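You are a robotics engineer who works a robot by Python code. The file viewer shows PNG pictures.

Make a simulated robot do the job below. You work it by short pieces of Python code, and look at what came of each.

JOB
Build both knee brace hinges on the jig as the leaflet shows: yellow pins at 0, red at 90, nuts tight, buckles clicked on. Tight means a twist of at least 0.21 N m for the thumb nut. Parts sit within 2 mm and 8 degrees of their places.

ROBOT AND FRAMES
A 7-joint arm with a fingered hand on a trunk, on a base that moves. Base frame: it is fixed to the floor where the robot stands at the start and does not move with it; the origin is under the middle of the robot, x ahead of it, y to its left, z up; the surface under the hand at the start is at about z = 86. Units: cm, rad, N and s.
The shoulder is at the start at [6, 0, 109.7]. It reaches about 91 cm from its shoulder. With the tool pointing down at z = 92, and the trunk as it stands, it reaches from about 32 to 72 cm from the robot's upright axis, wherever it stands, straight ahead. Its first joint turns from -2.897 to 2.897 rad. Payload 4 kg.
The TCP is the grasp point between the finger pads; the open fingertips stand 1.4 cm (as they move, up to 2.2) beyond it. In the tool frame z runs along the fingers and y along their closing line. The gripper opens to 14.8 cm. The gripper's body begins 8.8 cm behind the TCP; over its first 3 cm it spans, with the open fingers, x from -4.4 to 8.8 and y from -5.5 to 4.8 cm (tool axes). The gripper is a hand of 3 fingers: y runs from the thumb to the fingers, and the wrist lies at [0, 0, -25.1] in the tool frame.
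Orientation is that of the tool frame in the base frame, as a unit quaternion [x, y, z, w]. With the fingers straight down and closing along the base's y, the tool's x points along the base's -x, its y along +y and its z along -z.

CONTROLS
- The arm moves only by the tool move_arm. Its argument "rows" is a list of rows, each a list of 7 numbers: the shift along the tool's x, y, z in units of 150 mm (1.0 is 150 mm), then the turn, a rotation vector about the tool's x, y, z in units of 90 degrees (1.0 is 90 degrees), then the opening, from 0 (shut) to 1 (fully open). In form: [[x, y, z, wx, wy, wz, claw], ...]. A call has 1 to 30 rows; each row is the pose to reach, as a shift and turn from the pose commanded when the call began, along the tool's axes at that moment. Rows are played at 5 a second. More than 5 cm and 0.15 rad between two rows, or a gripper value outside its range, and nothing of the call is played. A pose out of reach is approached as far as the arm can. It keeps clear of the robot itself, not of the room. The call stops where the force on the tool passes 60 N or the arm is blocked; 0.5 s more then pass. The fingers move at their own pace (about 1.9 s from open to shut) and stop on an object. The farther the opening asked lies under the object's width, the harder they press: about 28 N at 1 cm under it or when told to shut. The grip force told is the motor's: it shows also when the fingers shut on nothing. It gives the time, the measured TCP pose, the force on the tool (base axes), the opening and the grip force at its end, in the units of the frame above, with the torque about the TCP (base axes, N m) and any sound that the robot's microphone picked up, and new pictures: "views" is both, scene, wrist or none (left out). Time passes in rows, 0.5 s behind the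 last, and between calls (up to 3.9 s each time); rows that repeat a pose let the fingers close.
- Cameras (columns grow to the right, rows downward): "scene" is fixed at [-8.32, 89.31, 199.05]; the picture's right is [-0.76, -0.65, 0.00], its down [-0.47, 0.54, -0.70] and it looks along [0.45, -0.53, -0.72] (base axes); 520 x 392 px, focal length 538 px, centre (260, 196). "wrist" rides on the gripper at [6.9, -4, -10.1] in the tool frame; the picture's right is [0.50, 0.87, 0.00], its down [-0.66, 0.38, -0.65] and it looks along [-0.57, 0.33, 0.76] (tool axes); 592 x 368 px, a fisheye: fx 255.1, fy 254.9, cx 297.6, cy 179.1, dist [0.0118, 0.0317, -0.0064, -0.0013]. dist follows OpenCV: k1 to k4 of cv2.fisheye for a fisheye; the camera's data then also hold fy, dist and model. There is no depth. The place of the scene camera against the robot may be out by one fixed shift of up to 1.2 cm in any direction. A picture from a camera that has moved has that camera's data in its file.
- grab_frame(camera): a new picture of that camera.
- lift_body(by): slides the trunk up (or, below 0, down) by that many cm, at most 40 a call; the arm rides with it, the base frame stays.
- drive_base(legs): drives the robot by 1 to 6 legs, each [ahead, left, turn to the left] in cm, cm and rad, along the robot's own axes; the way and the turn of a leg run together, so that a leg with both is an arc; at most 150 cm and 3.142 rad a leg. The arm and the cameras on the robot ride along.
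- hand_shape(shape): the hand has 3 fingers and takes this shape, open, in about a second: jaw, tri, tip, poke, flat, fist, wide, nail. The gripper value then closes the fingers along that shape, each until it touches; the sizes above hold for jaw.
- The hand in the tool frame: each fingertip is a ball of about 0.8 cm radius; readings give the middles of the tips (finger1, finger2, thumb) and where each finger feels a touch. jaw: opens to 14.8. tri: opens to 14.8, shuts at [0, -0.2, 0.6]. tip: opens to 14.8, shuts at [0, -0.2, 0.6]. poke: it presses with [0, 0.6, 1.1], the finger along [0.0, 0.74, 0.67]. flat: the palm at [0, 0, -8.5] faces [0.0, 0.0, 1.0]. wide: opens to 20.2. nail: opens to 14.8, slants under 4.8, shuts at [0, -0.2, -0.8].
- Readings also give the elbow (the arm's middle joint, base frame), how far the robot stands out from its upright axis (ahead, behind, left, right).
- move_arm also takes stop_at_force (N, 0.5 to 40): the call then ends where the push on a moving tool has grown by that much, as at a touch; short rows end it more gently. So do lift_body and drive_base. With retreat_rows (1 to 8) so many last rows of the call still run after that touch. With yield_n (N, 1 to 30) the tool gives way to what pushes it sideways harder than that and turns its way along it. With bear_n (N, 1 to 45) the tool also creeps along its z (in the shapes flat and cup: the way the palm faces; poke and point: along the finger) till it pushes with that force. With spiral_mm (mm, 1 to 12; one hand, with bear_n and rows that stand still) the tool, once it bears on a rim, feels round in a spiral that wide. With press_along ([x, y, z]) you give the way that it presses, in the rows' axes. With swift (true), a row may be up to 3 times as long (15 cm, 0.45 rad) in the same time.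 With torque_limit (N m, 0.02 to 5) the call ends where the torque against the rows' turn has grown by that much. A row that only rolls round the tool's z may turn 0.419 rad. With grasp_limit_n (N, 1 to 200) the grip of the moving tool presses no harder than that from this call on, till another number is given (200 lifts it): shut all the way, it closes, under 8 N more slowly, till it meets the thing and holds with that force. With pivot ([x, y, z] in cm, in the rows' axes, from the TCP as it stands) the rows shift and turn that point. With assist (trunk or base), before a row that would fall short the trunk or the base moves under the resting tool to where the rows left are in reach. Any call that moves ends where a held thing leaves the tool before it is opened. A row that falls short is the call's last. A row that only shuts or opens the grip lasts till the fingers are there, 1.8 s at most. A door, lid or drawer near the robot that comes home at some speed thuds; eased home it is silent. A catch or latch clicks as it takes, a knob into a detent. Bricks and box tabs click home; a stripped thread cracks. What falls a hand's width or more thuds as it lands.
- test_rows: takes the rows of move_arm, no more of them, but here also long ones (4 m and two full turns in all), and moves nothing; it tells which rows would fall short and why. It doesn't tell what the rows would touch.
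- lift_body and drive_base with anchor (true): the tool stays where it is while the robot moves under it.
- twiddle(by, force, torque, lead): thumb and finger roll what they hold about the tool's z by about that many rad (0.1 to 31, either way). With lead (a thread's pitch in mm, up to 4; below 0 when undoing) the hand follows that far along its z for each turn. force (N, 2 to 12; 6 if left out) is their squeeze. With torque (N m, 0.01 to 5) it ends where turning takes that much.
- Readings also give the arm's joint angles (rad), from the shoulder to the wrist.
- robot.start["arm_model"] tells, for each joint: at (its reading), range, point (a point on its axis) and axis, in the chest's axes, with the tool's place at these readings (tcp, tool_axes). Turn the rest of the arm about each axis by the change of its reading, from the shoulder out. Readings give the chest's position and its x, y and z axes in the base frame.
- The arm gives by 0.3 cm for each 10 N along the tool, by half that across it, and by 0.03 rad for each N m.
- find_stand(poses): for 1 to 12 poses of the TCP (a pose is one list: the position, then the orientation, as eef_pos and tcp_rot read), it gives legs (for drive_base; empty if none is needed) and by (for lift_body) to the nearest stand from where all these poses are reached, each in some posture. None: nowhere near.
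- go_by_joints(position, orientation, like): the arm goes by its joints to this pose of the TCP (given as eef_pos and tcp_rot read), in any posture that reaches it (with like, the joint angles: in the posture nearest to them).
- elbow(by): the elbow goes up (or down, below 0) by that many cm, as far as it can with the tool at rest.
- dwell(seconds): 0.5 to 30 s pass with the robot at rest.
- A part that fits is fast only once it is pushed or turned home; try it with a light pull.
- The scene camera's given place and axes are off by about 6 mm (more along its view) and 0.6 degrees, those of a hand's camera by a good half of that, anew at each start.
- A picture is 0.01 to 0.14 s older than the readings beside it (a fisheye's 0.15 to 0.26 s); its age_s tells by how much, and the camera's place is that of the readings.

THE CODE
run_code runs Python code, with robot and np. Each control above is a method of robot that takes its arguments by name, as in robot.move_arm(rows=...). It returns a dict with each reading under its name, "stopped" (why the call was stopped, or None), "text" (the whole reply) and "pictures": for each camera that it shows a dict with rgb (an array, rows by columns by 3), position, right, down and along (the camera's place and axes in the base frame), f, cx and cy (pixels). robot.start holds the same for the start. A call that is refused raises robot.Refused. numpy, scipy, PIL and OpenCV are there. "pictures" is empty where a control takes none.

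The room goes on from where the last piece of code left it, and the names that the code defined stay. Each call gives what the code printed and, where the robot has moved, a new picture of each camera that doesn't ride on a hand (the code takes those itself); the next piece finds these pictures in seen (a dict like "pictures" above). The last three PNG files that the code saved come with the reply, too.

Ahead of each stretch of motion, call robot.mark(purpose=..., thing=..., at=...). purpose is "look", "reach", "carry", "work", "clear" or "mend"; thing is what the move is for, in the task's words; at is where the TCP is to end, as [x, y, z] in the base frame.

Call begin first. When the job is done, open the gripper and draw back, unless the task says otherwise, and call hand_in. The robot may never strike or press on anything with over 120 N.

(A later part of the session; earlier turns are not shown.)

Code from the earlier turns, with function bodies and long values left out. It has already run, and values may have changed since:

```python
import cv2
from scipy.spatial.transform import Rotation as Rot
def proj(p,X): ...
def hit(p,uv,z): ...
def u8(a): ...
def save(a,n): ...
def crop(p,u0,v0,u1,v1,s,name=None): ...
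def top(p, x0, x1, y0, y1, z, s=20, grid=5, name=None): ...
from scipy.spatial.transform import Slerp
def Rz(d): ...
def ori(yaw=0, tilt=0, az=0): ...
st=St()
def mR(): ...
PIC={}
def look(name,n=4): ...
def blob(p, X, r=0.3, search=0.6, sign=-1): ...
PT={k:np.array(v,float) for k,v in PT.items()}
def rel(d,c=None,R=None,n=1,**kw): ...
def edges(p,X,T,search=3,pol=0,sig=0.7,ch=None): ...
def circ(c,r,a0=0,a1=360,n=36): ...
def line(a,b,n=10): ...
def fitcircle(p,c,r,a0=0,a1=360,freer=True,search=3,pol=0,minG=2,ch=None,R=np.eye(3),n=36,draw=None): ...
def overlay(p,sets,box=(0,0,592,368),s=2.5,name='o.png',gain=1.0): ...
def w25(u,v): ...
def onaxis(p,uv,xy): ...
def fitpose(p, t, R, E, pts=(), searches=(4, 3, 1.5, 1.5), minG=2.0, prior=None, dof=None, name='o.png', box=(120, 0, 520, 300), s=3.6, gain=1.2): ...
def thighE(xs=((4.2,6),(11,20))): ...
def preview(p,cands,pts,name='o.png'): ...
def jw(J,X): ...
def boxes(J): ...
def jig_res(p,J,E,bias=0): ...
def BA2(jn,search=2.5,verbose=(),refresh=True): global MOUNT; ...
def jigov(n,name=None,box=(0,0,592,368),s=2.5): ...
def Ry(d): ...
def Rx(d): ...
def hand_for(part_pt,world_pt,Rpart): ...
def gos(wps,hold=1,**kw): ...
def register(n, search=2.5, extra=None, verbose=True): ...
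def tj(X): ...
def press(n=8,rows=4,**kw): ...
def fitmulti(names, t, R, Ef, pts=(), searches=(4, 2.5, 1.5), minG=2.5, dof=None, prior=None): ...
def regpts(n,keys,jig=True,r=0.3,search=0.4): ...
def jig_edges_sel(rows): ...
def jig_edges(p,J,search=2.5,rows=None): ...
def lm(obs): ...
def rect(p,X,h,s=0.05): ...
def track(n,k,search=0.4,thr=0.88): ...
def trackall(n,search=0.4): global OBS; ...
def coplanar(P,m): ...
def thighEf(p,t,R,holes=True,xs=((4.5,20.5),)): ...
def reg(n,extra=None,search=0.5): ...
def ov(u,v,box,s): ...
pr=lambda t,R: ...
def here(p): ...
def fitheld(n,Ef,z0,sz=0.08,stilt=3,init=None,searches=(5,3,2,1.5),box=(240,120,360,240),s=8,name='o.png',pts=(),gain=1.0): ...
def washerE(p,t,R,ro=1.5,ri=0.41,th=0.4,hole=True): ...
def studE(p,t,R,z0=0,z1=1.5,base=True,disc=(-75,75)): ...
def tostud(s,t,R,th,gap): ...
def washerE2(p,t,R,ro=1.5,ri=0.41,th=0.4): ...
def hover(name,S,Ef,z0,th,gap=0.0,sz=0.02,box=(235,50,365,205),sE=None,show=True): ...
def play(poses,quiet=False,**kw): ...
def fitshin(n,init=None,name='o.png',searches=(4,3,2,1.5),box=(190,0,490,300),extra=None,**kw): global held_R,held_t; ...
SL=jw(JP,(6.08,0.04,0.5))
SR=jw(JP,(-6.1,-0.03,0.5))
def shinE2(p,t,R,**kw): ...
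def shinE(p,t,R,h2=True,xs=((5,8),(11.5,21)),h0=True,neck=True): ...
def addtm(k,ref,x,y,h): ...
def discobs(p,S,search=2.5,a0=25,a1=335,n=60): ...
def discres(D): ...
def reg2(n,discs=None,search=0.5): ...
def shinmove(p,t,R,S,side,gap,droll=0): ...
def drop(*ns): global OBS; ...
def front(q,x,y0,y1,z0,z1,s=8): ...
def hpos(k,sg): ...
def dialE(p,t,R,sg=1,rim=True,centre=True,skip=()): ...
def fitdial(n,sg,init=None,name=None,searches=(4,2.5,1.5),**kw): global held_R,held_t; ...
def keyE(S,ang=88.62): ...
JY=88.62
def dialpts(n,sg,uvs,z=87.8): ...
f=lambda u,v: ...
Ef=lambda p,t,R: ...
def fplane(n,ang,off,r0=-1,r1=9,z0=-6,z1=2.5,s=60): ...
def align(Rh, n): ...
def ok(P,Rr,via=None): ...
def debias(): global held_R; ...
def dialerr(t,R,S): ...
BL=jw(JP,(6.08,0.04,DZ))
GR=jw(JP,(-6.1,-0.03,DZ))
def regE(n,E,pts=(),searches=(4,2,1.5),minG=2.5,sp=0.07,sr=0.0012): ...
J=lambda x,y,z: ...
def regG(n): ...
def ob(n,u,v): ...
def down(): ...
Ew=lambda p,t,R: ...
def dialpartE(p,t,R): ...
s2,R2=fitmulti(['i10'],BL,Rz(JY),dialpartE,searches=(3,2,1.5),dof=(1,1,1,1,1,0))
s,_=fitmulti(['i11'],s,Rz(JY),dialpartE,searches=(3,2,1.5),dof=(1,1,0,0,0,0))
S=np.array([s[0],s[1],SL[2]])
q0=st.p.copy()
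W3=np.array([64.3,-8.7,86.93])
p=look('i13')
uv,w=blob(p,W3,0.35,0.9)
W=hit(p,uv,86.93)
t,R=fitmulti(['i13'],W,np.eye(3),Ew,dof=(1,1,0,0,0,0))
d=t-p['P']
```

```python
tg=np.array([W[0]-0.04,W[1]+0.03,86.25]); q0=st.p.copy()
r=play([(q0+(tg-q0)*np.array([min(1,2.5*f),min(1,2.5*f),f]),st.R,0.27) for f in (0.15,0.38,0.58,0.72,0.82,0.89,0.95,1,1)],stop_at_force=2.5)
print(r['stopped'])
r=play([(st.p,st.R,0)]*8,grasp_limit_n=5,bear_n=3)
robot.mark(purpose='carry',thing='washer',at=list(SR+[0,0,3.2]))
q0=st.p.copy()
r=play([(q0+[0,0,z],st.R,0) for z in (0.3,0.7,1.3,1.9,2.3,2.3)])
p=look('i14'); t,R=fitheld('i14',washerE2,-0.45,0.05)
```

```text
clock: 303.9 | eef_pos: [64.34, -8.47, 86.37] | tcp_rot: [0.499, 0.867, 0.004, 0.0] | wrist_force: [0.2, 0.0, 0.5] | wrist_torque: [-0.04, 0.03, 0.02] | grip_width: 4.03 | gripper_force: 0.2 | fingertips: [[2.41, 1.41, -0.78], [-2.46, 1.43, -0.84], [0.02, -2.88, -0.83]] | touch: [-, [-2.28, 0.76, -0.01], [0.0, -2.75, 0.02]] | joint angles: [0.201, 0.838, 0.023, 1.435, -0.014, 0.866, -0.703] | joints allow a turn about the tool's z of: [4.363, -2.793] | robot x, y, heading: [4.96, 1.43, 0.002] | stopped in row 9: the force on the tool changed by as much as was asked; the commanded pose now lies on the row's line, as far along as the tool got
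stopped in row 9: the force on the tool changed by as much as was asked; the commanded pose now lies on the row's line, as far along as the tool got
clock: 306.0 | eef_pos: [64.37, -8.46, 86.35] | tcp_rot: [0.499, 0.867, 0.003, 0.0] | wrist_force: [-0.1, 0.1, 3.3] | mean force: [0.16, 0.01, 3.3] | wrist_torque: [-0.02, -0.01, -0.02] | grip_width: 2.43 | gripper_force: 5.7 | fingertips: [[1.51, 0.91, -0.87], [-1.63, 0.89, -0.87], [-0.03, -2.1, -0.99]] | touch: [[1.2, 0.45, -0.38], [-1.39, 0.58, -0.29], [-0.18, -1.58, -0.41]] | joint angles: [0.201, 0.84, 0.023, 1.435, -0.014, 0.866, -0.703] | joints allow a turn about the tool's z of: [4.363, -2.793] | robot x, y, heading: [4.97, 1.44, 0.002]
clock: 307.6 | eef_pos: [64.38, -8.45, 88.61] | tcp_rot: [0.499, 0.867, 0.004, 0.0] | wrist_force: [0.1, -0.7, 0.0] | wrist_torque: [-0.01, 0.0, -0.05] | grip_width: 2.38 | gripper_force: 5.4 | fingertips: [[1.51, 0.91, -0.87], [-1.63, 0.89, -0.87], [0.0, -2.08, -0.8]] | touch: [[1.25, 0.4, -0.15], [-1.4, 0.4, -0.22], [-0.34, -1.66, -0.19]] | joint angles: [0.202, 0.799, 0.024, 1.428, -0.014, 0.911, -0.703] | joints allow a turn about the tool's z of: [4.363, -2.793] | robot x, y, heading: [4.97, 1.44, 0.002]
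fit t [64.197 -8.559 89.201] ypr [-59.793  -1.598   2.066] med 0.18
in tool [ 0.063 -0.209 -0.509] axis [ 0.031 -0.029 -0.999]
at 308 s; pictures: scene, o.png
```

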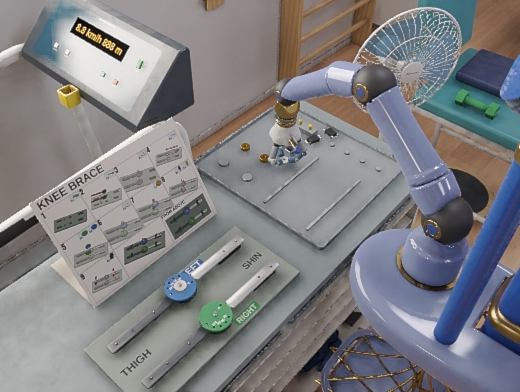

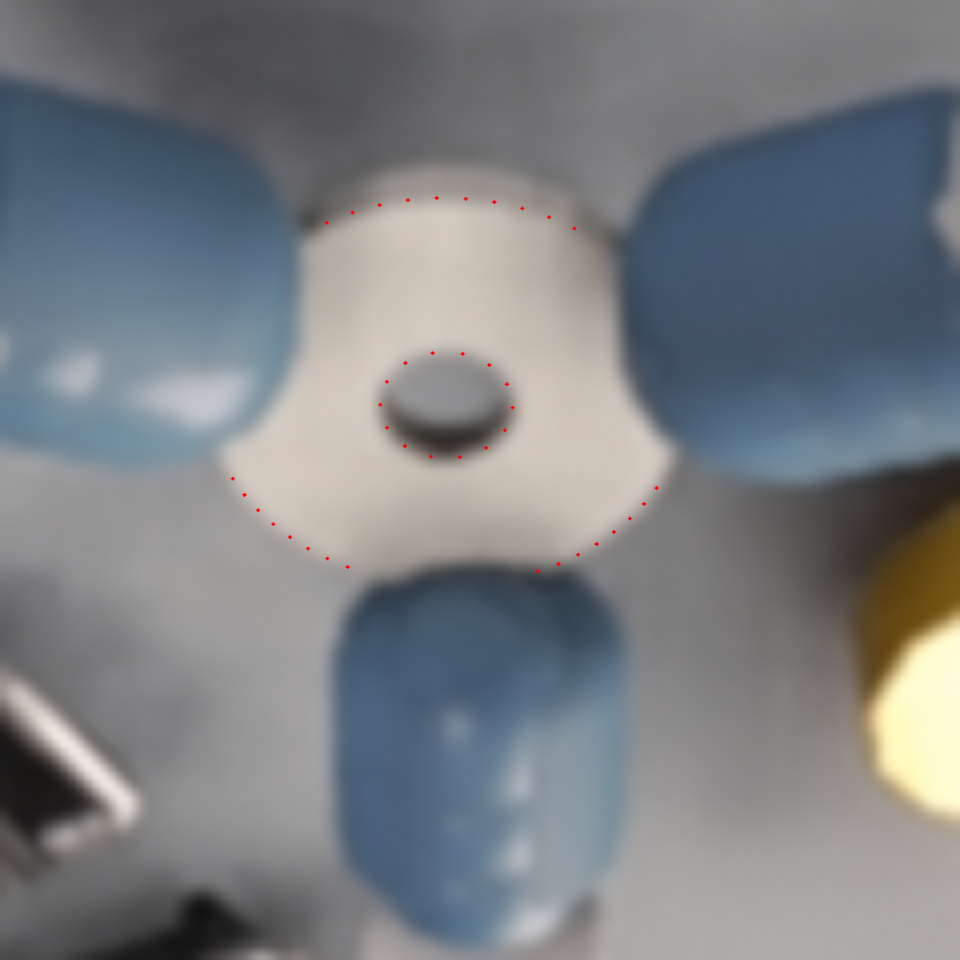

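```python
ht=np.array([0.03,-0.16,-0.45]); Rn=ori(-67)
Pn=J(-6.06,-0.06,3.3+0.6+0.35)-Rn@ht
wps=[(np.array([53,14,94.]),Rn,0,3),(Pn+[0.8,-3,1.2],Rn,0,3.5),(Pn,Rn,0,1.0)]
r=gos(wps,hold=2,smooth=0.8)
def dialpartE(p,t,R):
    c=R.T@(p['position']-t); a=np.degrees(np.arctan2(c[1],c[0])); ch=(-1,0,1) if t[0]>47 else (-0.5,1,-0.5)
    return [circ((0,0,-0.6),3.875,a-55,a+55,20)+(0,0.5,ch),circ((0,0,-0.05),3.875,a+135,a+158,7)+(0,0.4),circ((0,0,0),3.875,a-168,a-140,7)+(0,0.4),circ(hpos('key',1),0.3,0,360,10)+(0,0.3)]
def wash(n,D0,hole=True):
    p=look(n); reg(n); t,R=fitheld(n,(washerE2 if hole else lambda p,t,R:washerE2(p,t,R)[:-1]),-0.45,0.04,name=None)
    s,_=fitmulti([n],D0,Rz(JY),dialpartE,searches=(3,2,1.5),dof=(1,1,0,0,0,0)); S=np.array([s[0],s[1],SL[2]]); d=tostud(S,t,R,0.35,0); print('stud',tj(s),'move',d,'washer',tj(t))
    overlay(p,[np.vstack([e[0]@Rz(JY).T+s for e in dialpartE(p,s,Rz(JY))]+[circ(S+[0,0,2.8],0.33,n=16)[0]]),np.vstack([e[0]@R.T+t for e in washerE2(p,t,R)])],(200,40,400,220),6,'a.png')
    return p,s,d
if not r['stopped']:
    p,s,d=wash('i15',GR)
    s2,R2=fitmulti(['i15'],s,Rz(JY),dialpartE,searches=(2,1.5),dof=(1,1,1,1,1,0)); print(tj(s2))
```

```text
clock: 312.8 | eef_pos: [41.29, 45.43, 93.04] | tcp_rot: [0.551, 0.835, 0.005, -0.001] | wrist_force: [1.3, -1.1, -1.1] | mean force: [0.06, -0.03, 0.03] | wrist_torque: [0.0, 0.02, 0.01] | grip_width: 2.38 | gripper_force: 4.2 | fingertips: [[1.55, 0.88, -0.79], [-1.67, 0.93, -0.78], [-0.08, -2.12, -0.93]] | touch: [[1.36, 0.53, -0.13], [-1.42, 0.28, -0.17], [-0.43, -1.64, -0.22]] | joint angles: [-0.887, 0.702, 0.113, 1.47, -0.086, 0.965, 0.618] | joints allow a turn about the tool's z of: [2.967, -4.189] | robot x, y, heading: [4.96, 1.44, 0.002]
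reg i15 0 [-0.005 -0.02  -0.029] [ 0.112  0.022 -0.271] sd [0.014 0.019 0.018] med 0.11 cmd-act [ 0.357  0.103 -0.218]
{'jH': 0.09, 'jG': 0.08, 'jS': 0.03, 'jr0': 0.04, 'js2': 0.11, 'js3': 0.02}
fit t [41.067 45.327 93.409] ypr [-66.867  -2.86    0.49 ] med 0.33
in tool [ 0.044 -0.161 -0.471] axis [ 0.057 -0.002 -0.998]
fit t [41.453 45.426 90.951] ypr [88.62  0.    0.  ] med 0.39
stud [-6.039 -0.055  2.03 ] move [ 0.376  0.114 -0.839] washer [-6.422 -0.164  4.489]
fit t [41.412 45.449 91.058] ypr [88.617 -0.347  0.951] med 0.4
[-6.08  -0.033  2.137]
at 313 s; pictures: scene, a.png
```

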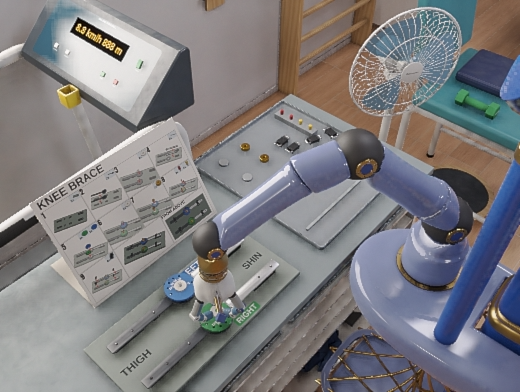

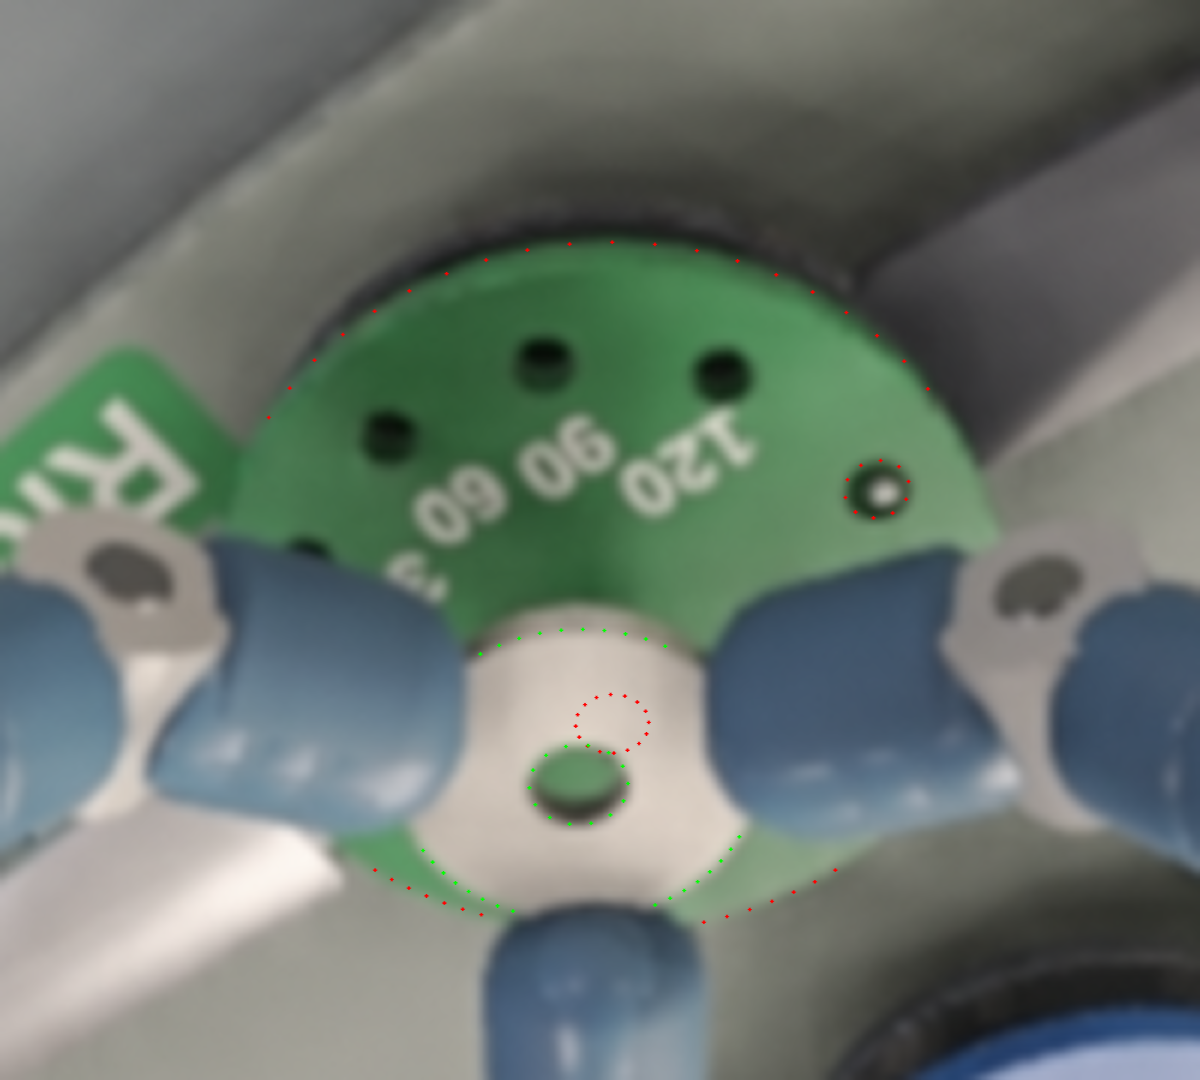

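```python
q0=st.p+[0.08,0.02,0]
r=play([(q0+[0,0,-z],st.R,0) for z in (0.15,0.3,0.35,0.35)],stop_at_force=2)
p,s,d=wash('i16',GR)
```

```text
clock: 314.0 | eef_pos: [41.44, 45.45, 92.61] | tcp_rot: [0.551, 0.835, 0.005, -0.001] | wrist_force: [-0.4, -1.1, 0.1] | wrist_torque: [-0.01, 0.02, -0.03] | grip_width: 2.37 | gripper_force: 4.6 | fingertips: [[1.57, 0.78, -0.8], [-1.67, 0.93, -0.78], [-0.08, -2.12, -0.93]] | touch: [[1.3, 0.46, -0.09], [-1.57, 0.32, -0.16], [-0.47, -1.66, -0.17]] | joint angles: [-0.883, 0.709, 0.113, 1.47, -0.086, 0.958, 0.616] | joints allow a turn about the tool's z of: [2.967, -4.189] | robot x, y, heading: [4.97, 1.44, 0.002]
reg i16 0 [-0.003 -0.046 -0.005] [ 0.444  0.061 -0.145] sd [0.015 0.02  0.017] med 0.14 cmd-act [ 0.286  0.161 -0.239]
{'jH': 0.12, 'jG': 0.04, 'jS': 0.07, 'jr0': 0.19, 'js2': 0.13, 'js3': 0.06}
fit t [41.212 45.281 93.062] ypr [-66.924  -3.446   0.782] med 0.19
in tool [ 0.039 -0.169 -0.453] axis [ 0.067 -0.008 -0.998]
fit t [41.453 45.442 90.951] ypr [88.62  0.    0.  ] med 0.42
stud [-6.039 -0.039  2.03 ] move [ 0.228  0.179 -0.492] washer [-6.276 -0.206  4.141]
at 314 s; pictures: scene, a.png
```

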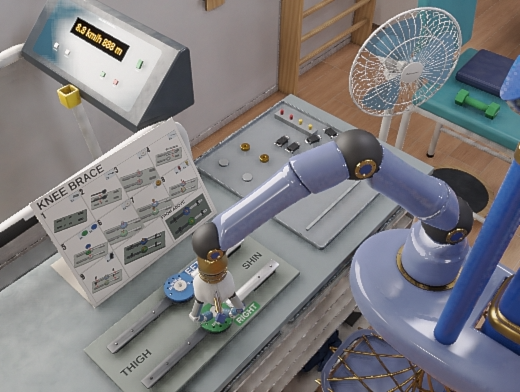

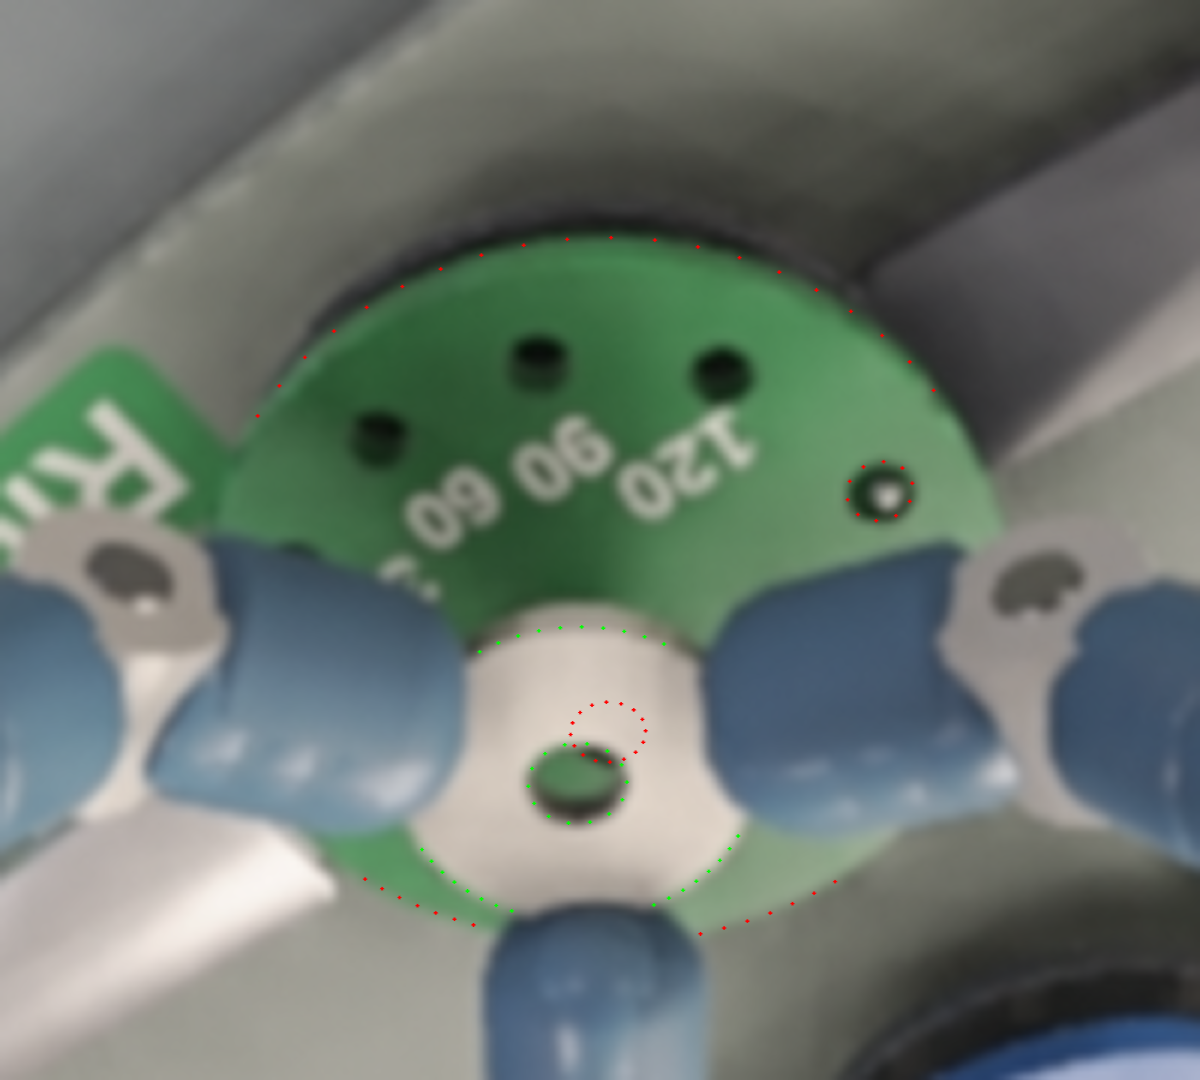

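```python
q0=st.p+[d[0]*0.9,d[1]*0.95,0]
r=play([(q0+[0,0,-z],st.R,0) for z in (0.1,0.22,0.22)],stop_at_force=2)
p,s,d=wash('i17',GR)
```

```text
clock: 314.7 | eef_pos: [41.55, 45.56, 92.39] | tcp_rot: [0.551, 0.835, 0.005, -0.001] | wrist_force: [-0.2, 0.3, -1.1] | wrist_torque: [-0.03, 0.01, -0.01] | grip_width: 2.37 | gripper_force: 5.1 | fingertips: [[1.57, 0.78, -0.8], [-1.67, 0.93, -0.78], [-0.08, -2.12, -0.93]] | touch: [[1.27, 0.44, -0.08], [-1.48, 0.29, -0.15], [-0.39, -1.7, -0.22]] | joint angles: [-0.883, 0.721, 0.112, 1.454, -0.087, 0.962, 0.614] | joints allow a turn about the tool's z of: [2.967, -4.189] | robot x, y, heading: [4.96, 1.44, 0.002]
reg i17 0 [ 0.058 -0.01  -0.008] [ 0.173 -0.075 -0.225] sd [0.015 0.019 0.018] med 0.2 cmd-act [ 0.276  0.101 -0.243]
{'jH': 0.13, 'jG': 0.08, 'jS': 0.08, 'jr0': 0.13, 'js3': 0.07}
fit t [41.429 45.505 92.852] ypr [-66.912  -3.35    0.633] med 0.34
in tool [ 0.034 -0.17  -0.459] axis [ 0.066 -0.005 -0.998]
fit t [41.453 45.437 90.951] ypr [88.62  0.    0.  ] med 0.42
stud [-6.039 -0.044  2.03 ] move [ 0.012 -0.051 -0.282] washer [-6.065  0.024  3.931]
at 315 s; pictures: scene, a.png
```

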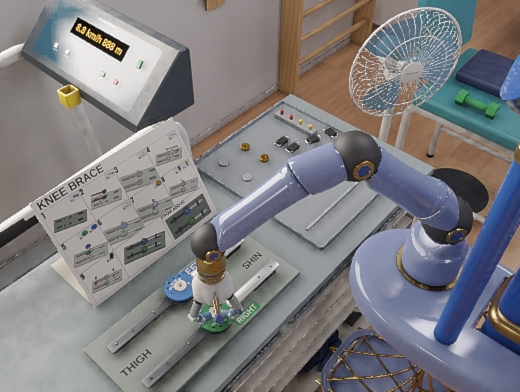

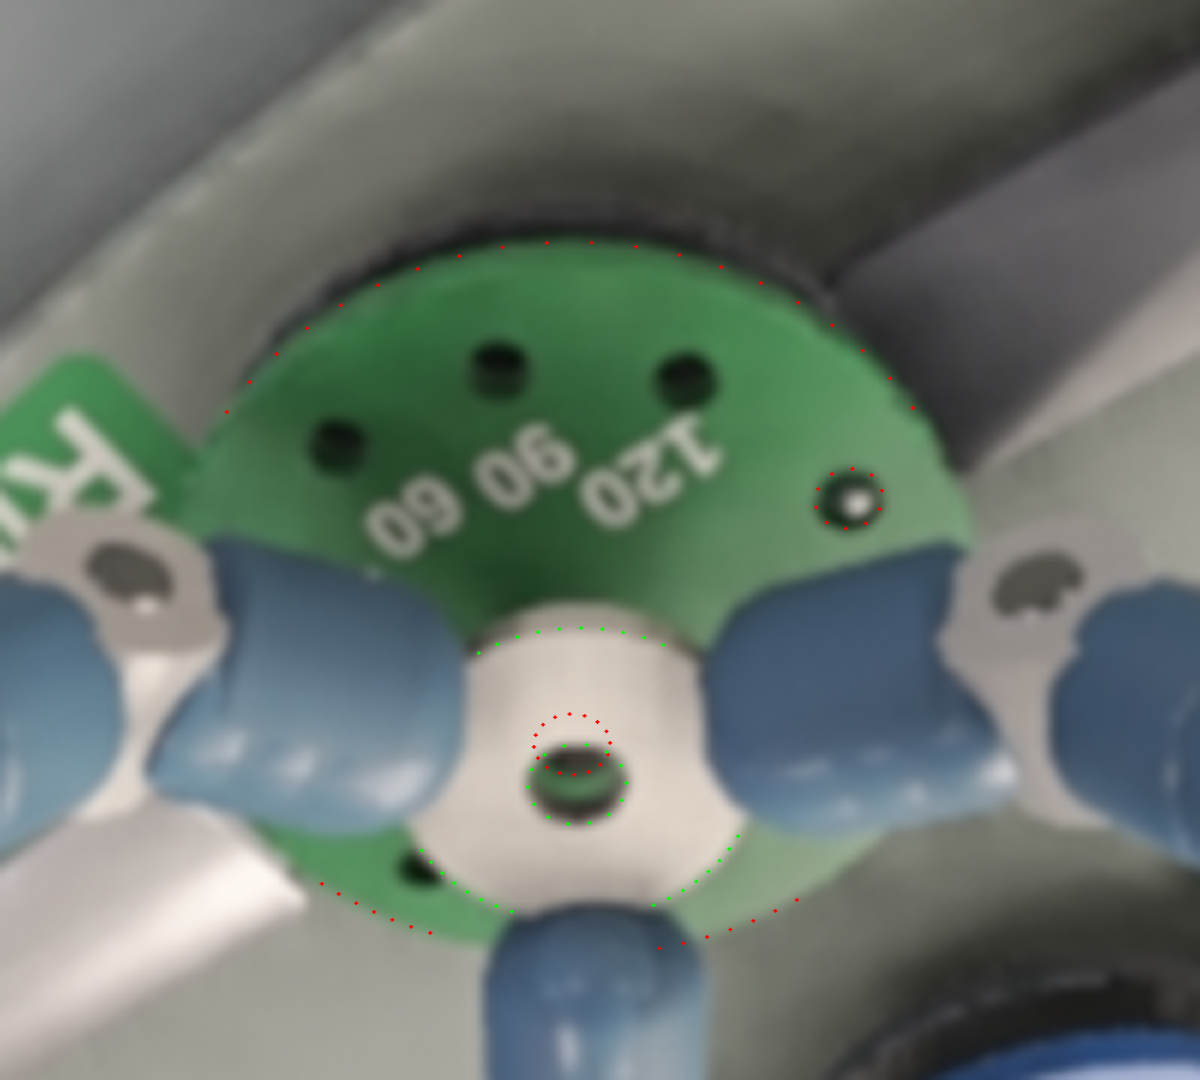

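```python
q0=st.p+[0.0,-0.03,0]
r=play([(q0+[0,0,-z],st.R,0) for z in (0.1,0.25,0.4,0.6,0.85,1.1,1.3,1.45,1.45)],stop_at_force=2)
p,s,d=wash('i18',GR,hole=False)
```

```text
clock: 316.7 | eef_pos: [41.72, 45.5, 91.32] | tcp_rot: [0.551, 0.835, 0.005, -0.002] | wrist_force: [-0.3, 0.3, -0.2] | wrist_torque: [0.02, 0.02, -0.02] | grip_width: 2.4 | gripper_force: 5.3 | fingertips: [[1.57, 0.78, -0.8], [-1.67, 0.93, -0.78], [-0.08, -2.12, -0.93]] | touch: [[1.3, 0.49, -0.11], [-1.42, 0.24, -0.11], [-0.36, -1.6, -0.19]] | joint angles: [-0.883, 0.735, 0.11, 1.461, -0.089, 0.939, 0.614] | joints allow a turn about the tool's z of: [2.967, -4.189] | robot x, y, heading: [4.96, 1.43, 0.002] | stopped in row 7: the force on the tool changed by as much as was asked; the commanded pose now lies on the row's line, as far along as the tool got
reg i18 0 [-0.035 -0.028 -0.005] [-0.099  0.03  -0.102] sd [0.018 0.026 0.02 ] med 0.1 cmd-act [ 0.208  0.11  -0.021]
{'jH': 0.05, 'jG': 0.07, 'jS': 0.08, 'js3': 0.01}
fit t [41.574 45.403 91.788] ypr [-66.937  -0.296  -1.   ] med 0.25
in tool [-0.054 -0.124 -0.448] axis [ 0.013  0.024 -1.   ]
fit t [41.438 45.422 90.951] ypr [88.62  0.    0.  ] med 0.29
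stud [-6.054 -0.059  2.03 ] move [-0.131  0.023  0.783] washer [-5.917 -0.075  2.867]
at 317 s; pictures: scene, a.png
```

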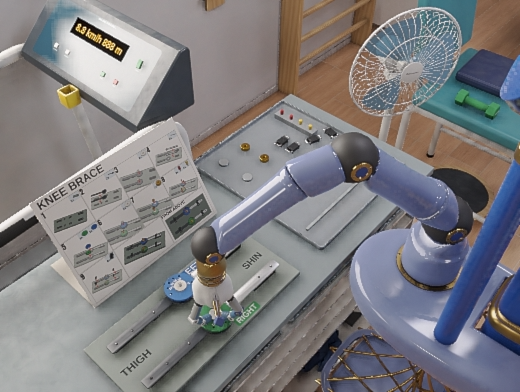

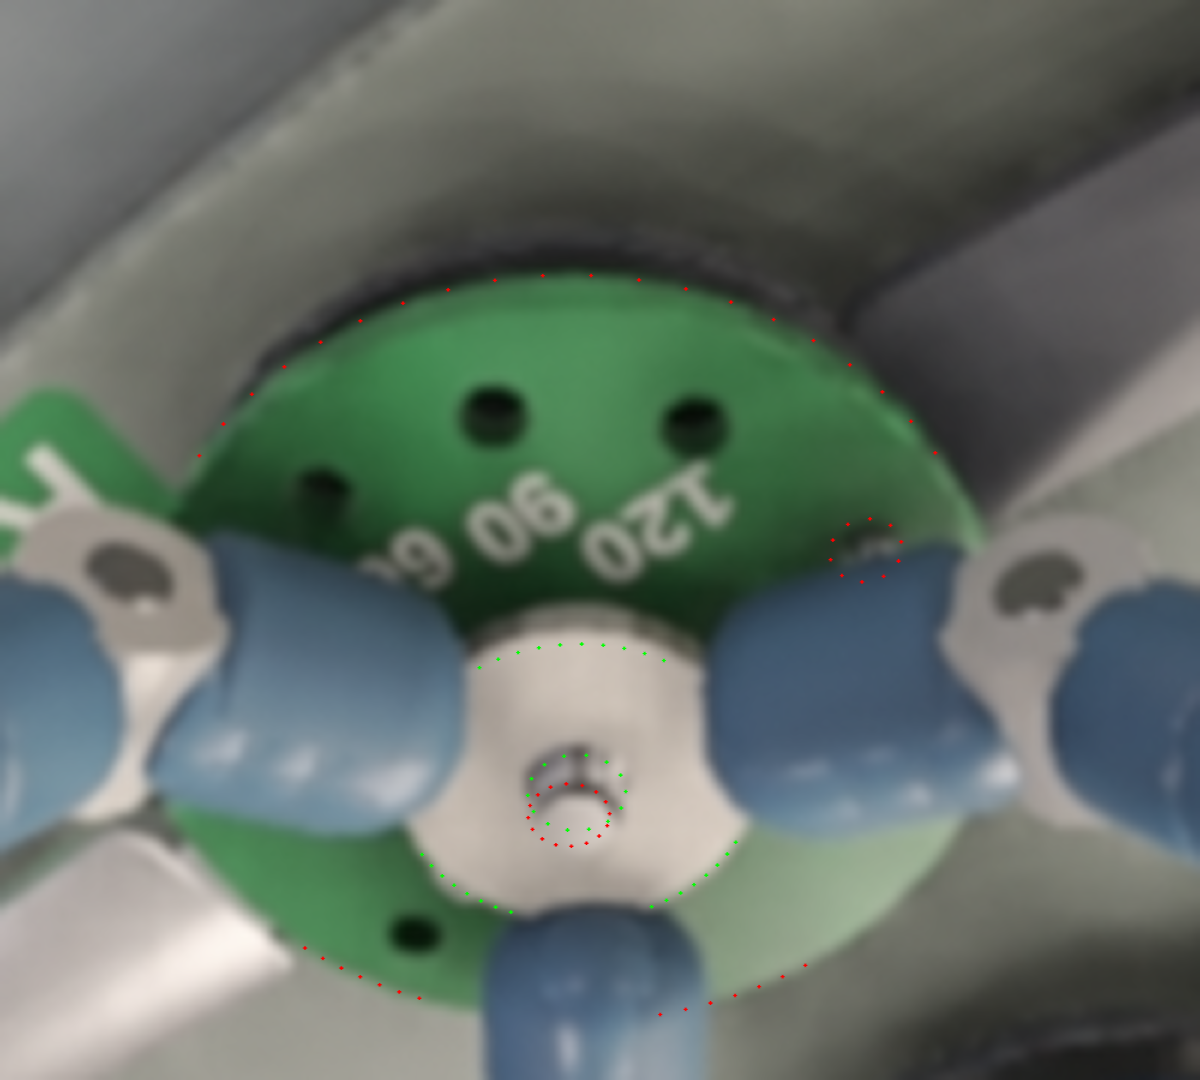

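```python
robot.mark(purpose='clear',thing='washer',at=list(st.p+[0,0,3]))
r=play([(st.p,st.R,0.27)]*3)
q0=st.p.copy()
r=gos([(q0+[0,0,2.6],None,0.27,1.3)],hold=0)
p=look('i19'); reg('i19')
t,R=fitmulti(['i19'],J(-6.05,-0.05,2.43),np.eye(3),lambda p,t,R:[circ((0,0,0),1.51,0,360,36)+(0,0.3)],searches=(4,2.5,1.5),dof=(1,1,1,0,0,0)); print(tj(t))
overlay(p,[circ(J(-6.05,-0.05,2.43),1.51)[0],circ(J(-6.05,-0.05,3.3),0.33,n=10)[0]],(200,20,400,200),5,'b.png')
```

```text
clock: 318.4 | eef_pos: [41.72, 45.5, 91.33] | tcp_rot: [0.551, 0.835, 0.005, -0.002] | wrist_force: [-0.3, -0.3, 0.2] | mean force: [-0.07, -0.01, -0.03] | wrist_torque: [-0.01, -0.01, 0.0] | grip_width: 3.85 | gripper_force: 0.1 | fingertips: [[2.37, 1.45, -0.72], [-2.38, 1.49, -0.69], [0.0, -2.76, -0.83]] | joint angles: [-0.883, 0.735, 0.112, 1.461, -0.089, 0.939, 0.614] | joints allow a turn about the tool's z of: [2.967, -4.189] | robot x, y, heading: [4.96, 1.44, 0.002]
clock: 319.6 | eef_pos: [41.58, 45.56, 94.04] | tcp_rot: [0.551, 0.835, 0.005, -0.002] | wrist_force: [0.0, 0.4, 0.3] | wrist_torque: [-0.03, 0.02, 0.01] | grip_width: 3.85 | gripper_force: 0.1 | fingertips: [[2.37, 1.45, -0.72], [-2.38, 1.49, -0.69], [0.0, -2.76, -0.83]] | joint angles: [-0.88, 0.695, 0.115, 1.445, -0.084, 0.995, 0.611] | joints allow a turn about the tool's z of: [2.967, -4.189] | robot x, y, heading: [4.96, 1.44, 0.002]
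reg i19 0 [ 0.067 -0.05  -0.103] [ 0.496  0.057 -0.771] sd [0.014 0.018 0.017] med 0.25 cmd-act [ 0.201  0.176 -0.042]
{'jH': 0.17, 'jG': 0.11, 'jS': 0.1, 'jHI': 0.07, 'jR': 0.16, 'jl4': 1.77, 'jr0': 0.04, 'js2': 0.07, 'js3': 0.06}
fit t [41.493 45.484 91.386] ypr [0. 0. 0.] med 0.24
[-6.001  0.004  2.466]
at 320 s; pictures: scene, b.png
```

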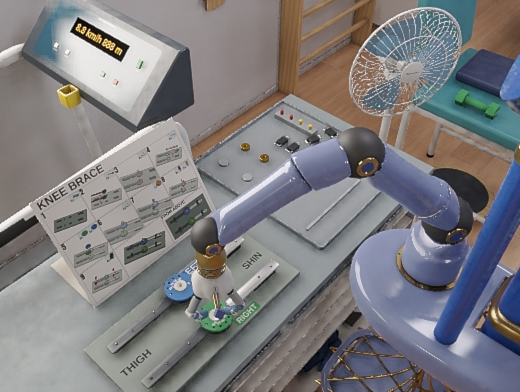

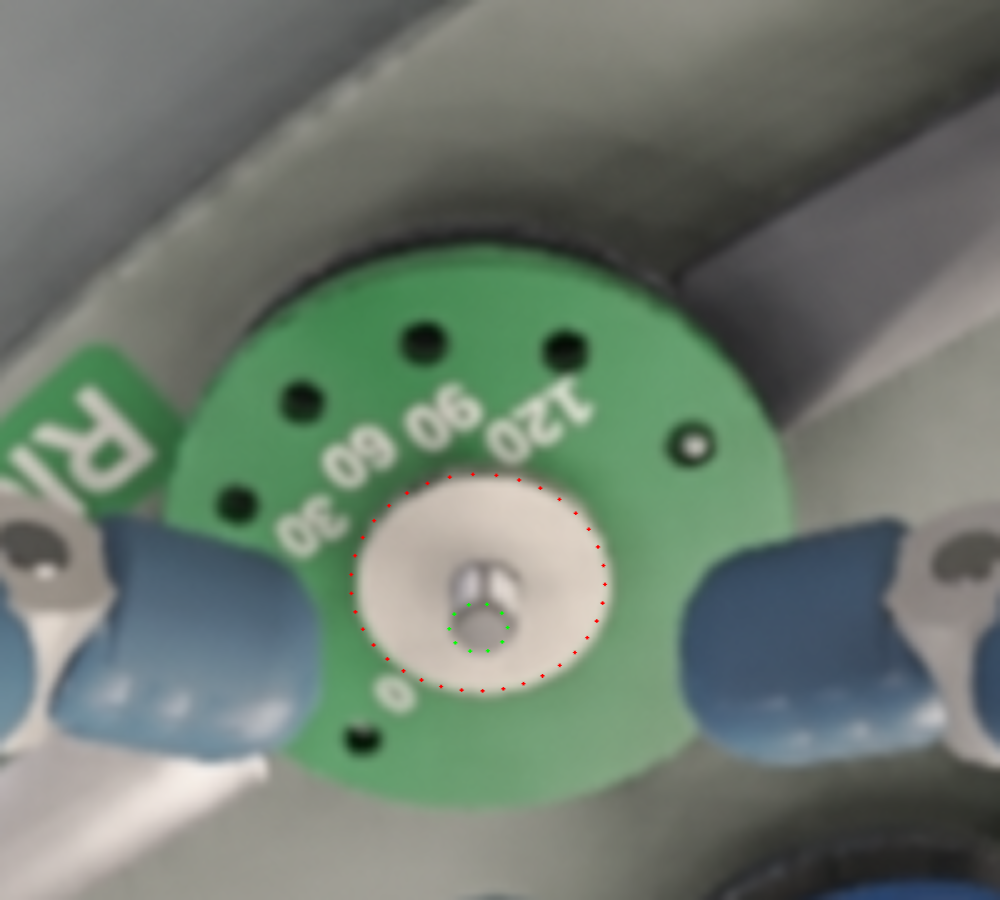

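```python
N1=PT['n1'].copy()
robot.mark(purpose='reach',thing='thumb nut',at=[N1[0],N1[1],86.7])
r=gos([(q0+[2,-5,4],None,0.27),(N1+[-1.5,3,5.5],ori(-67),0.27),(N1+[0,0,2.0],ori(-67),0.27,1.3)],hold=2)
p=look('j1'); regpts('j1','n1',r=0.3)
top(p,N1[0]-2.5,N1[0]+2.5,N1[1]-2.5,N1[1]+2.5,87.87,s=120,grid=1,name='a.png')
crop(p,100,0,500,300,3,'b.png')
q=PIC['i13']; overlay(q,[circ(N1,1.42)[0],circ(N1-[0,0,1.3],1.42)[0]],(335,160,405,225),12,'c.png')
```

```text
clock: 324.0 | eef_pos: [70.25, -6.47, 89.92] | tcp_rot: [0.551, 0.835, 0.004, 0.0] | wrist_force: [-0.2, 0.1, 0.7] | mean force: [0.48, -0.3, -0.14] | wrist_torque: [0.01, 0.02, -0.05] | grip_width: 3.85 | gripper_force: 0.1 | fingertips: [[2.37, 1.45, -0.72], [-2.38, 1.49, -0.69], [0.0, -2.76, -0.83]] | joint angles: [0.154, 0.953, 0.033, 1.087, -0.023, 1.098, -0.529] | joints allow a turn about the tool's z of: [4.014, -2.793] | robot x, y, heading: [4.97, 1.43, 0.002]
reg j1 0 [-0.039 -0.11   0.001] [-0.022  0.014 -0.   ] sd [0.038 0.03  0.064] med 0.02 cmd-act [ 0.111  0.157 -0.037]
{'n1': 0.07}
at 324 s; pictures: scene, a.png, b.png, c.png
```

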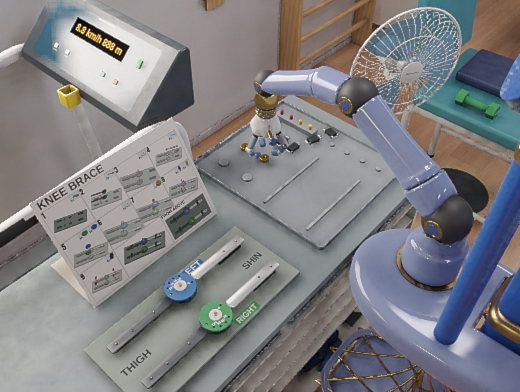

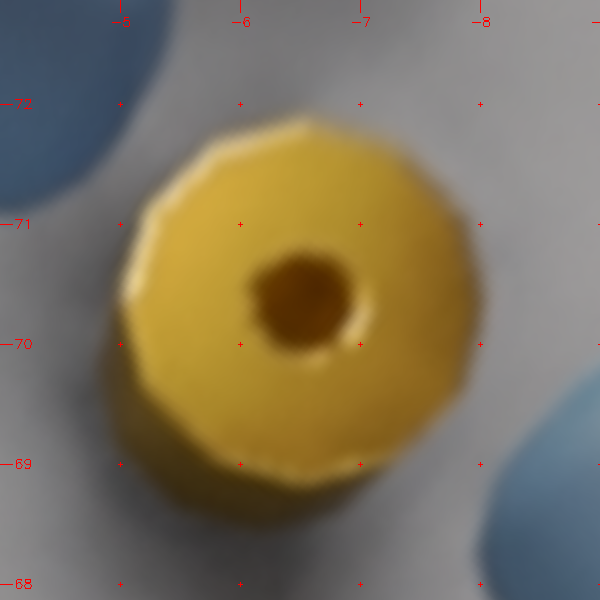

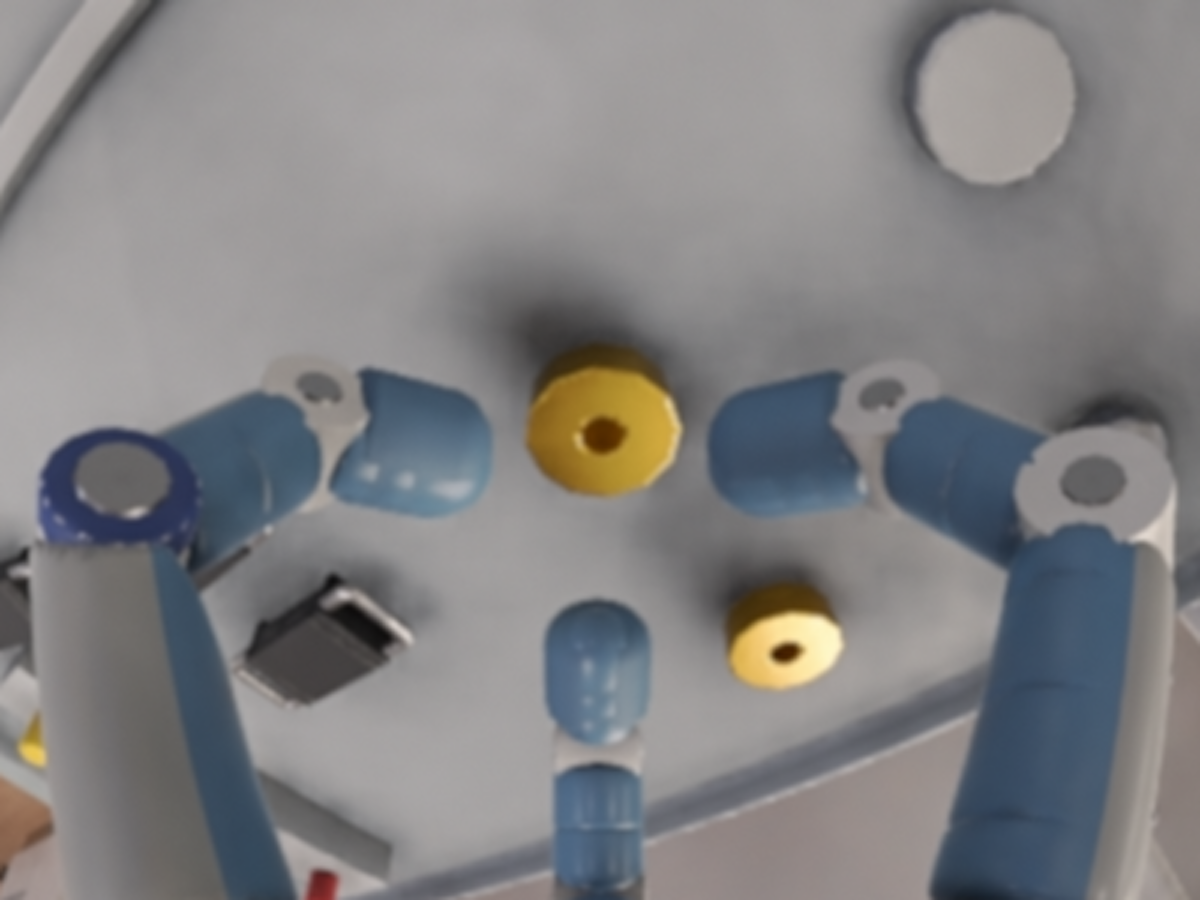

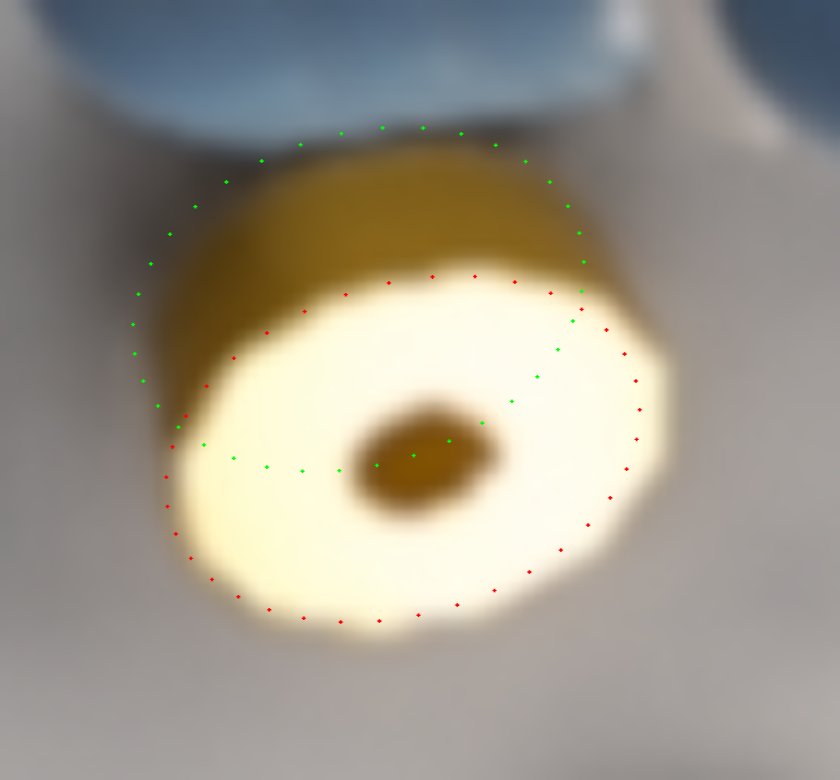

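```python
NH=1.2; NR=1.53
def nutE(p,t,R,vis=None,hole=True):
    c=R.T@(p['position']-t); a=np.degrees(np.arctan2(c[1],c[0])); E=[]
    for k in range(12):
        m=(k*30+15-a+180)%360-180
        if vis is not None and not any(lo<=abs(m)<=hi for lo,hi in vis): continue
        A=NR*np.array([np.cos(np.radians(k*30)),np.sin(np.radians(k*30)),0]); B=NR*np.array([np.cos(np.radians(k*30+30)),np.sin(np.radians(k*30+30)),0])
        a_,b_=A+(B-A)*0.15,A+(B-A)*0.85
        if abs(m)>50: E.append(line(a_-[0,0,0.03],b_-[0,0,0.03],4)+(0,0.3,(1,0,-1)))
        else: E.append(line(a_,b_,4)+(0,0.5)); E.append(line(a_-[0,0,NH],b_-[0,0,NH],4)+(0,0.5,(1,0,-1)))
    if hole: E.append(circ((0,0,-0.03),0.42,0,360,12)+(0,0.4))
    return E
t,R=fitmulti(['j1'],N1,Rz(-1.4),nutE,dof=(1,1,1,0,0,1),searches=(3,2,1.5))
overlay(p,[np.vstack([e[0]@R.T+t for e in nutE(p,t,R)])],(260,100,340,180),10,'a.png')
d=t-p['P']; print(d)
yaw=np.degrees(np.arctan2(R[1,0],R[0,0])); Rn=ori(yaw+75-150); print(yaw)
tg=np.array([st.p[0]+d[0]-0.04,st.p[1]+d[1]-0.05,86.6]); q0=st.p.copy(); Ra=st.R.copy(); sl=Slerp([0,1],Rot.from_matrix([Ra,Rn]))
r=play([(q0+(tg-q0)*np.array([min(1,2.5*f),min(1,2.5*f),f]),sl(min(1,2*f)).as_matrix(),0.28) for f in (0.15,0.38,0.6,0.8,0.93,1,1)],stop_at_force=2.5)
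print(r['stopped'])
p=look('j2'); t,R=fitmulti(['j2'],t,R,nutE,dof=(1,1,1,0,0,1),searches=(4,2,1.5)); print(p['R'].T@(t-p['P']))
overlay(p,[np.vstack([e[0]@R.T+t for e in nutE(p,t,R)])],(220,100,380,240),6,'b.png')
```

```text
fit t [70.531 -6.658 87.547] ypr [-1.006  0.     0.   ] med 0.77
[ 0.276 -0.001 -2.363]
-1.0059622577909324
clock: 326.1 | eef_pos: [70.56, -6.61, 86.6] | tcp_rot: [0.613, 0.79, 0.003, 0.001] | wrist_force: [0.7, -0.2, 0.0] | wrist_torque: [0.04, 0.04, 0.01] | grip_width: 4.05 | gripper_force: 0.0 | fingertips: [[2.58, 1.45, -0.81], [-2.38, 1.49, -0.69], [0.0, -2.76, -0.83]] | joint angles: [0.134, 1.012, 0.0, 1.079, 0.005, 1.047, -0.387] | joints allow a turn about the tool's z of: [3.84, -2.967] | robot x, y, heading: [4.96, 1.44, 0.002]
None
fit t [70.433 -6.494 87.947] ypr [-1.018  0.     0.   ] med 0.6
[ 0.089 -0.17  -1.349]
at 326 s; pictures: scene, a.png, b.png
```

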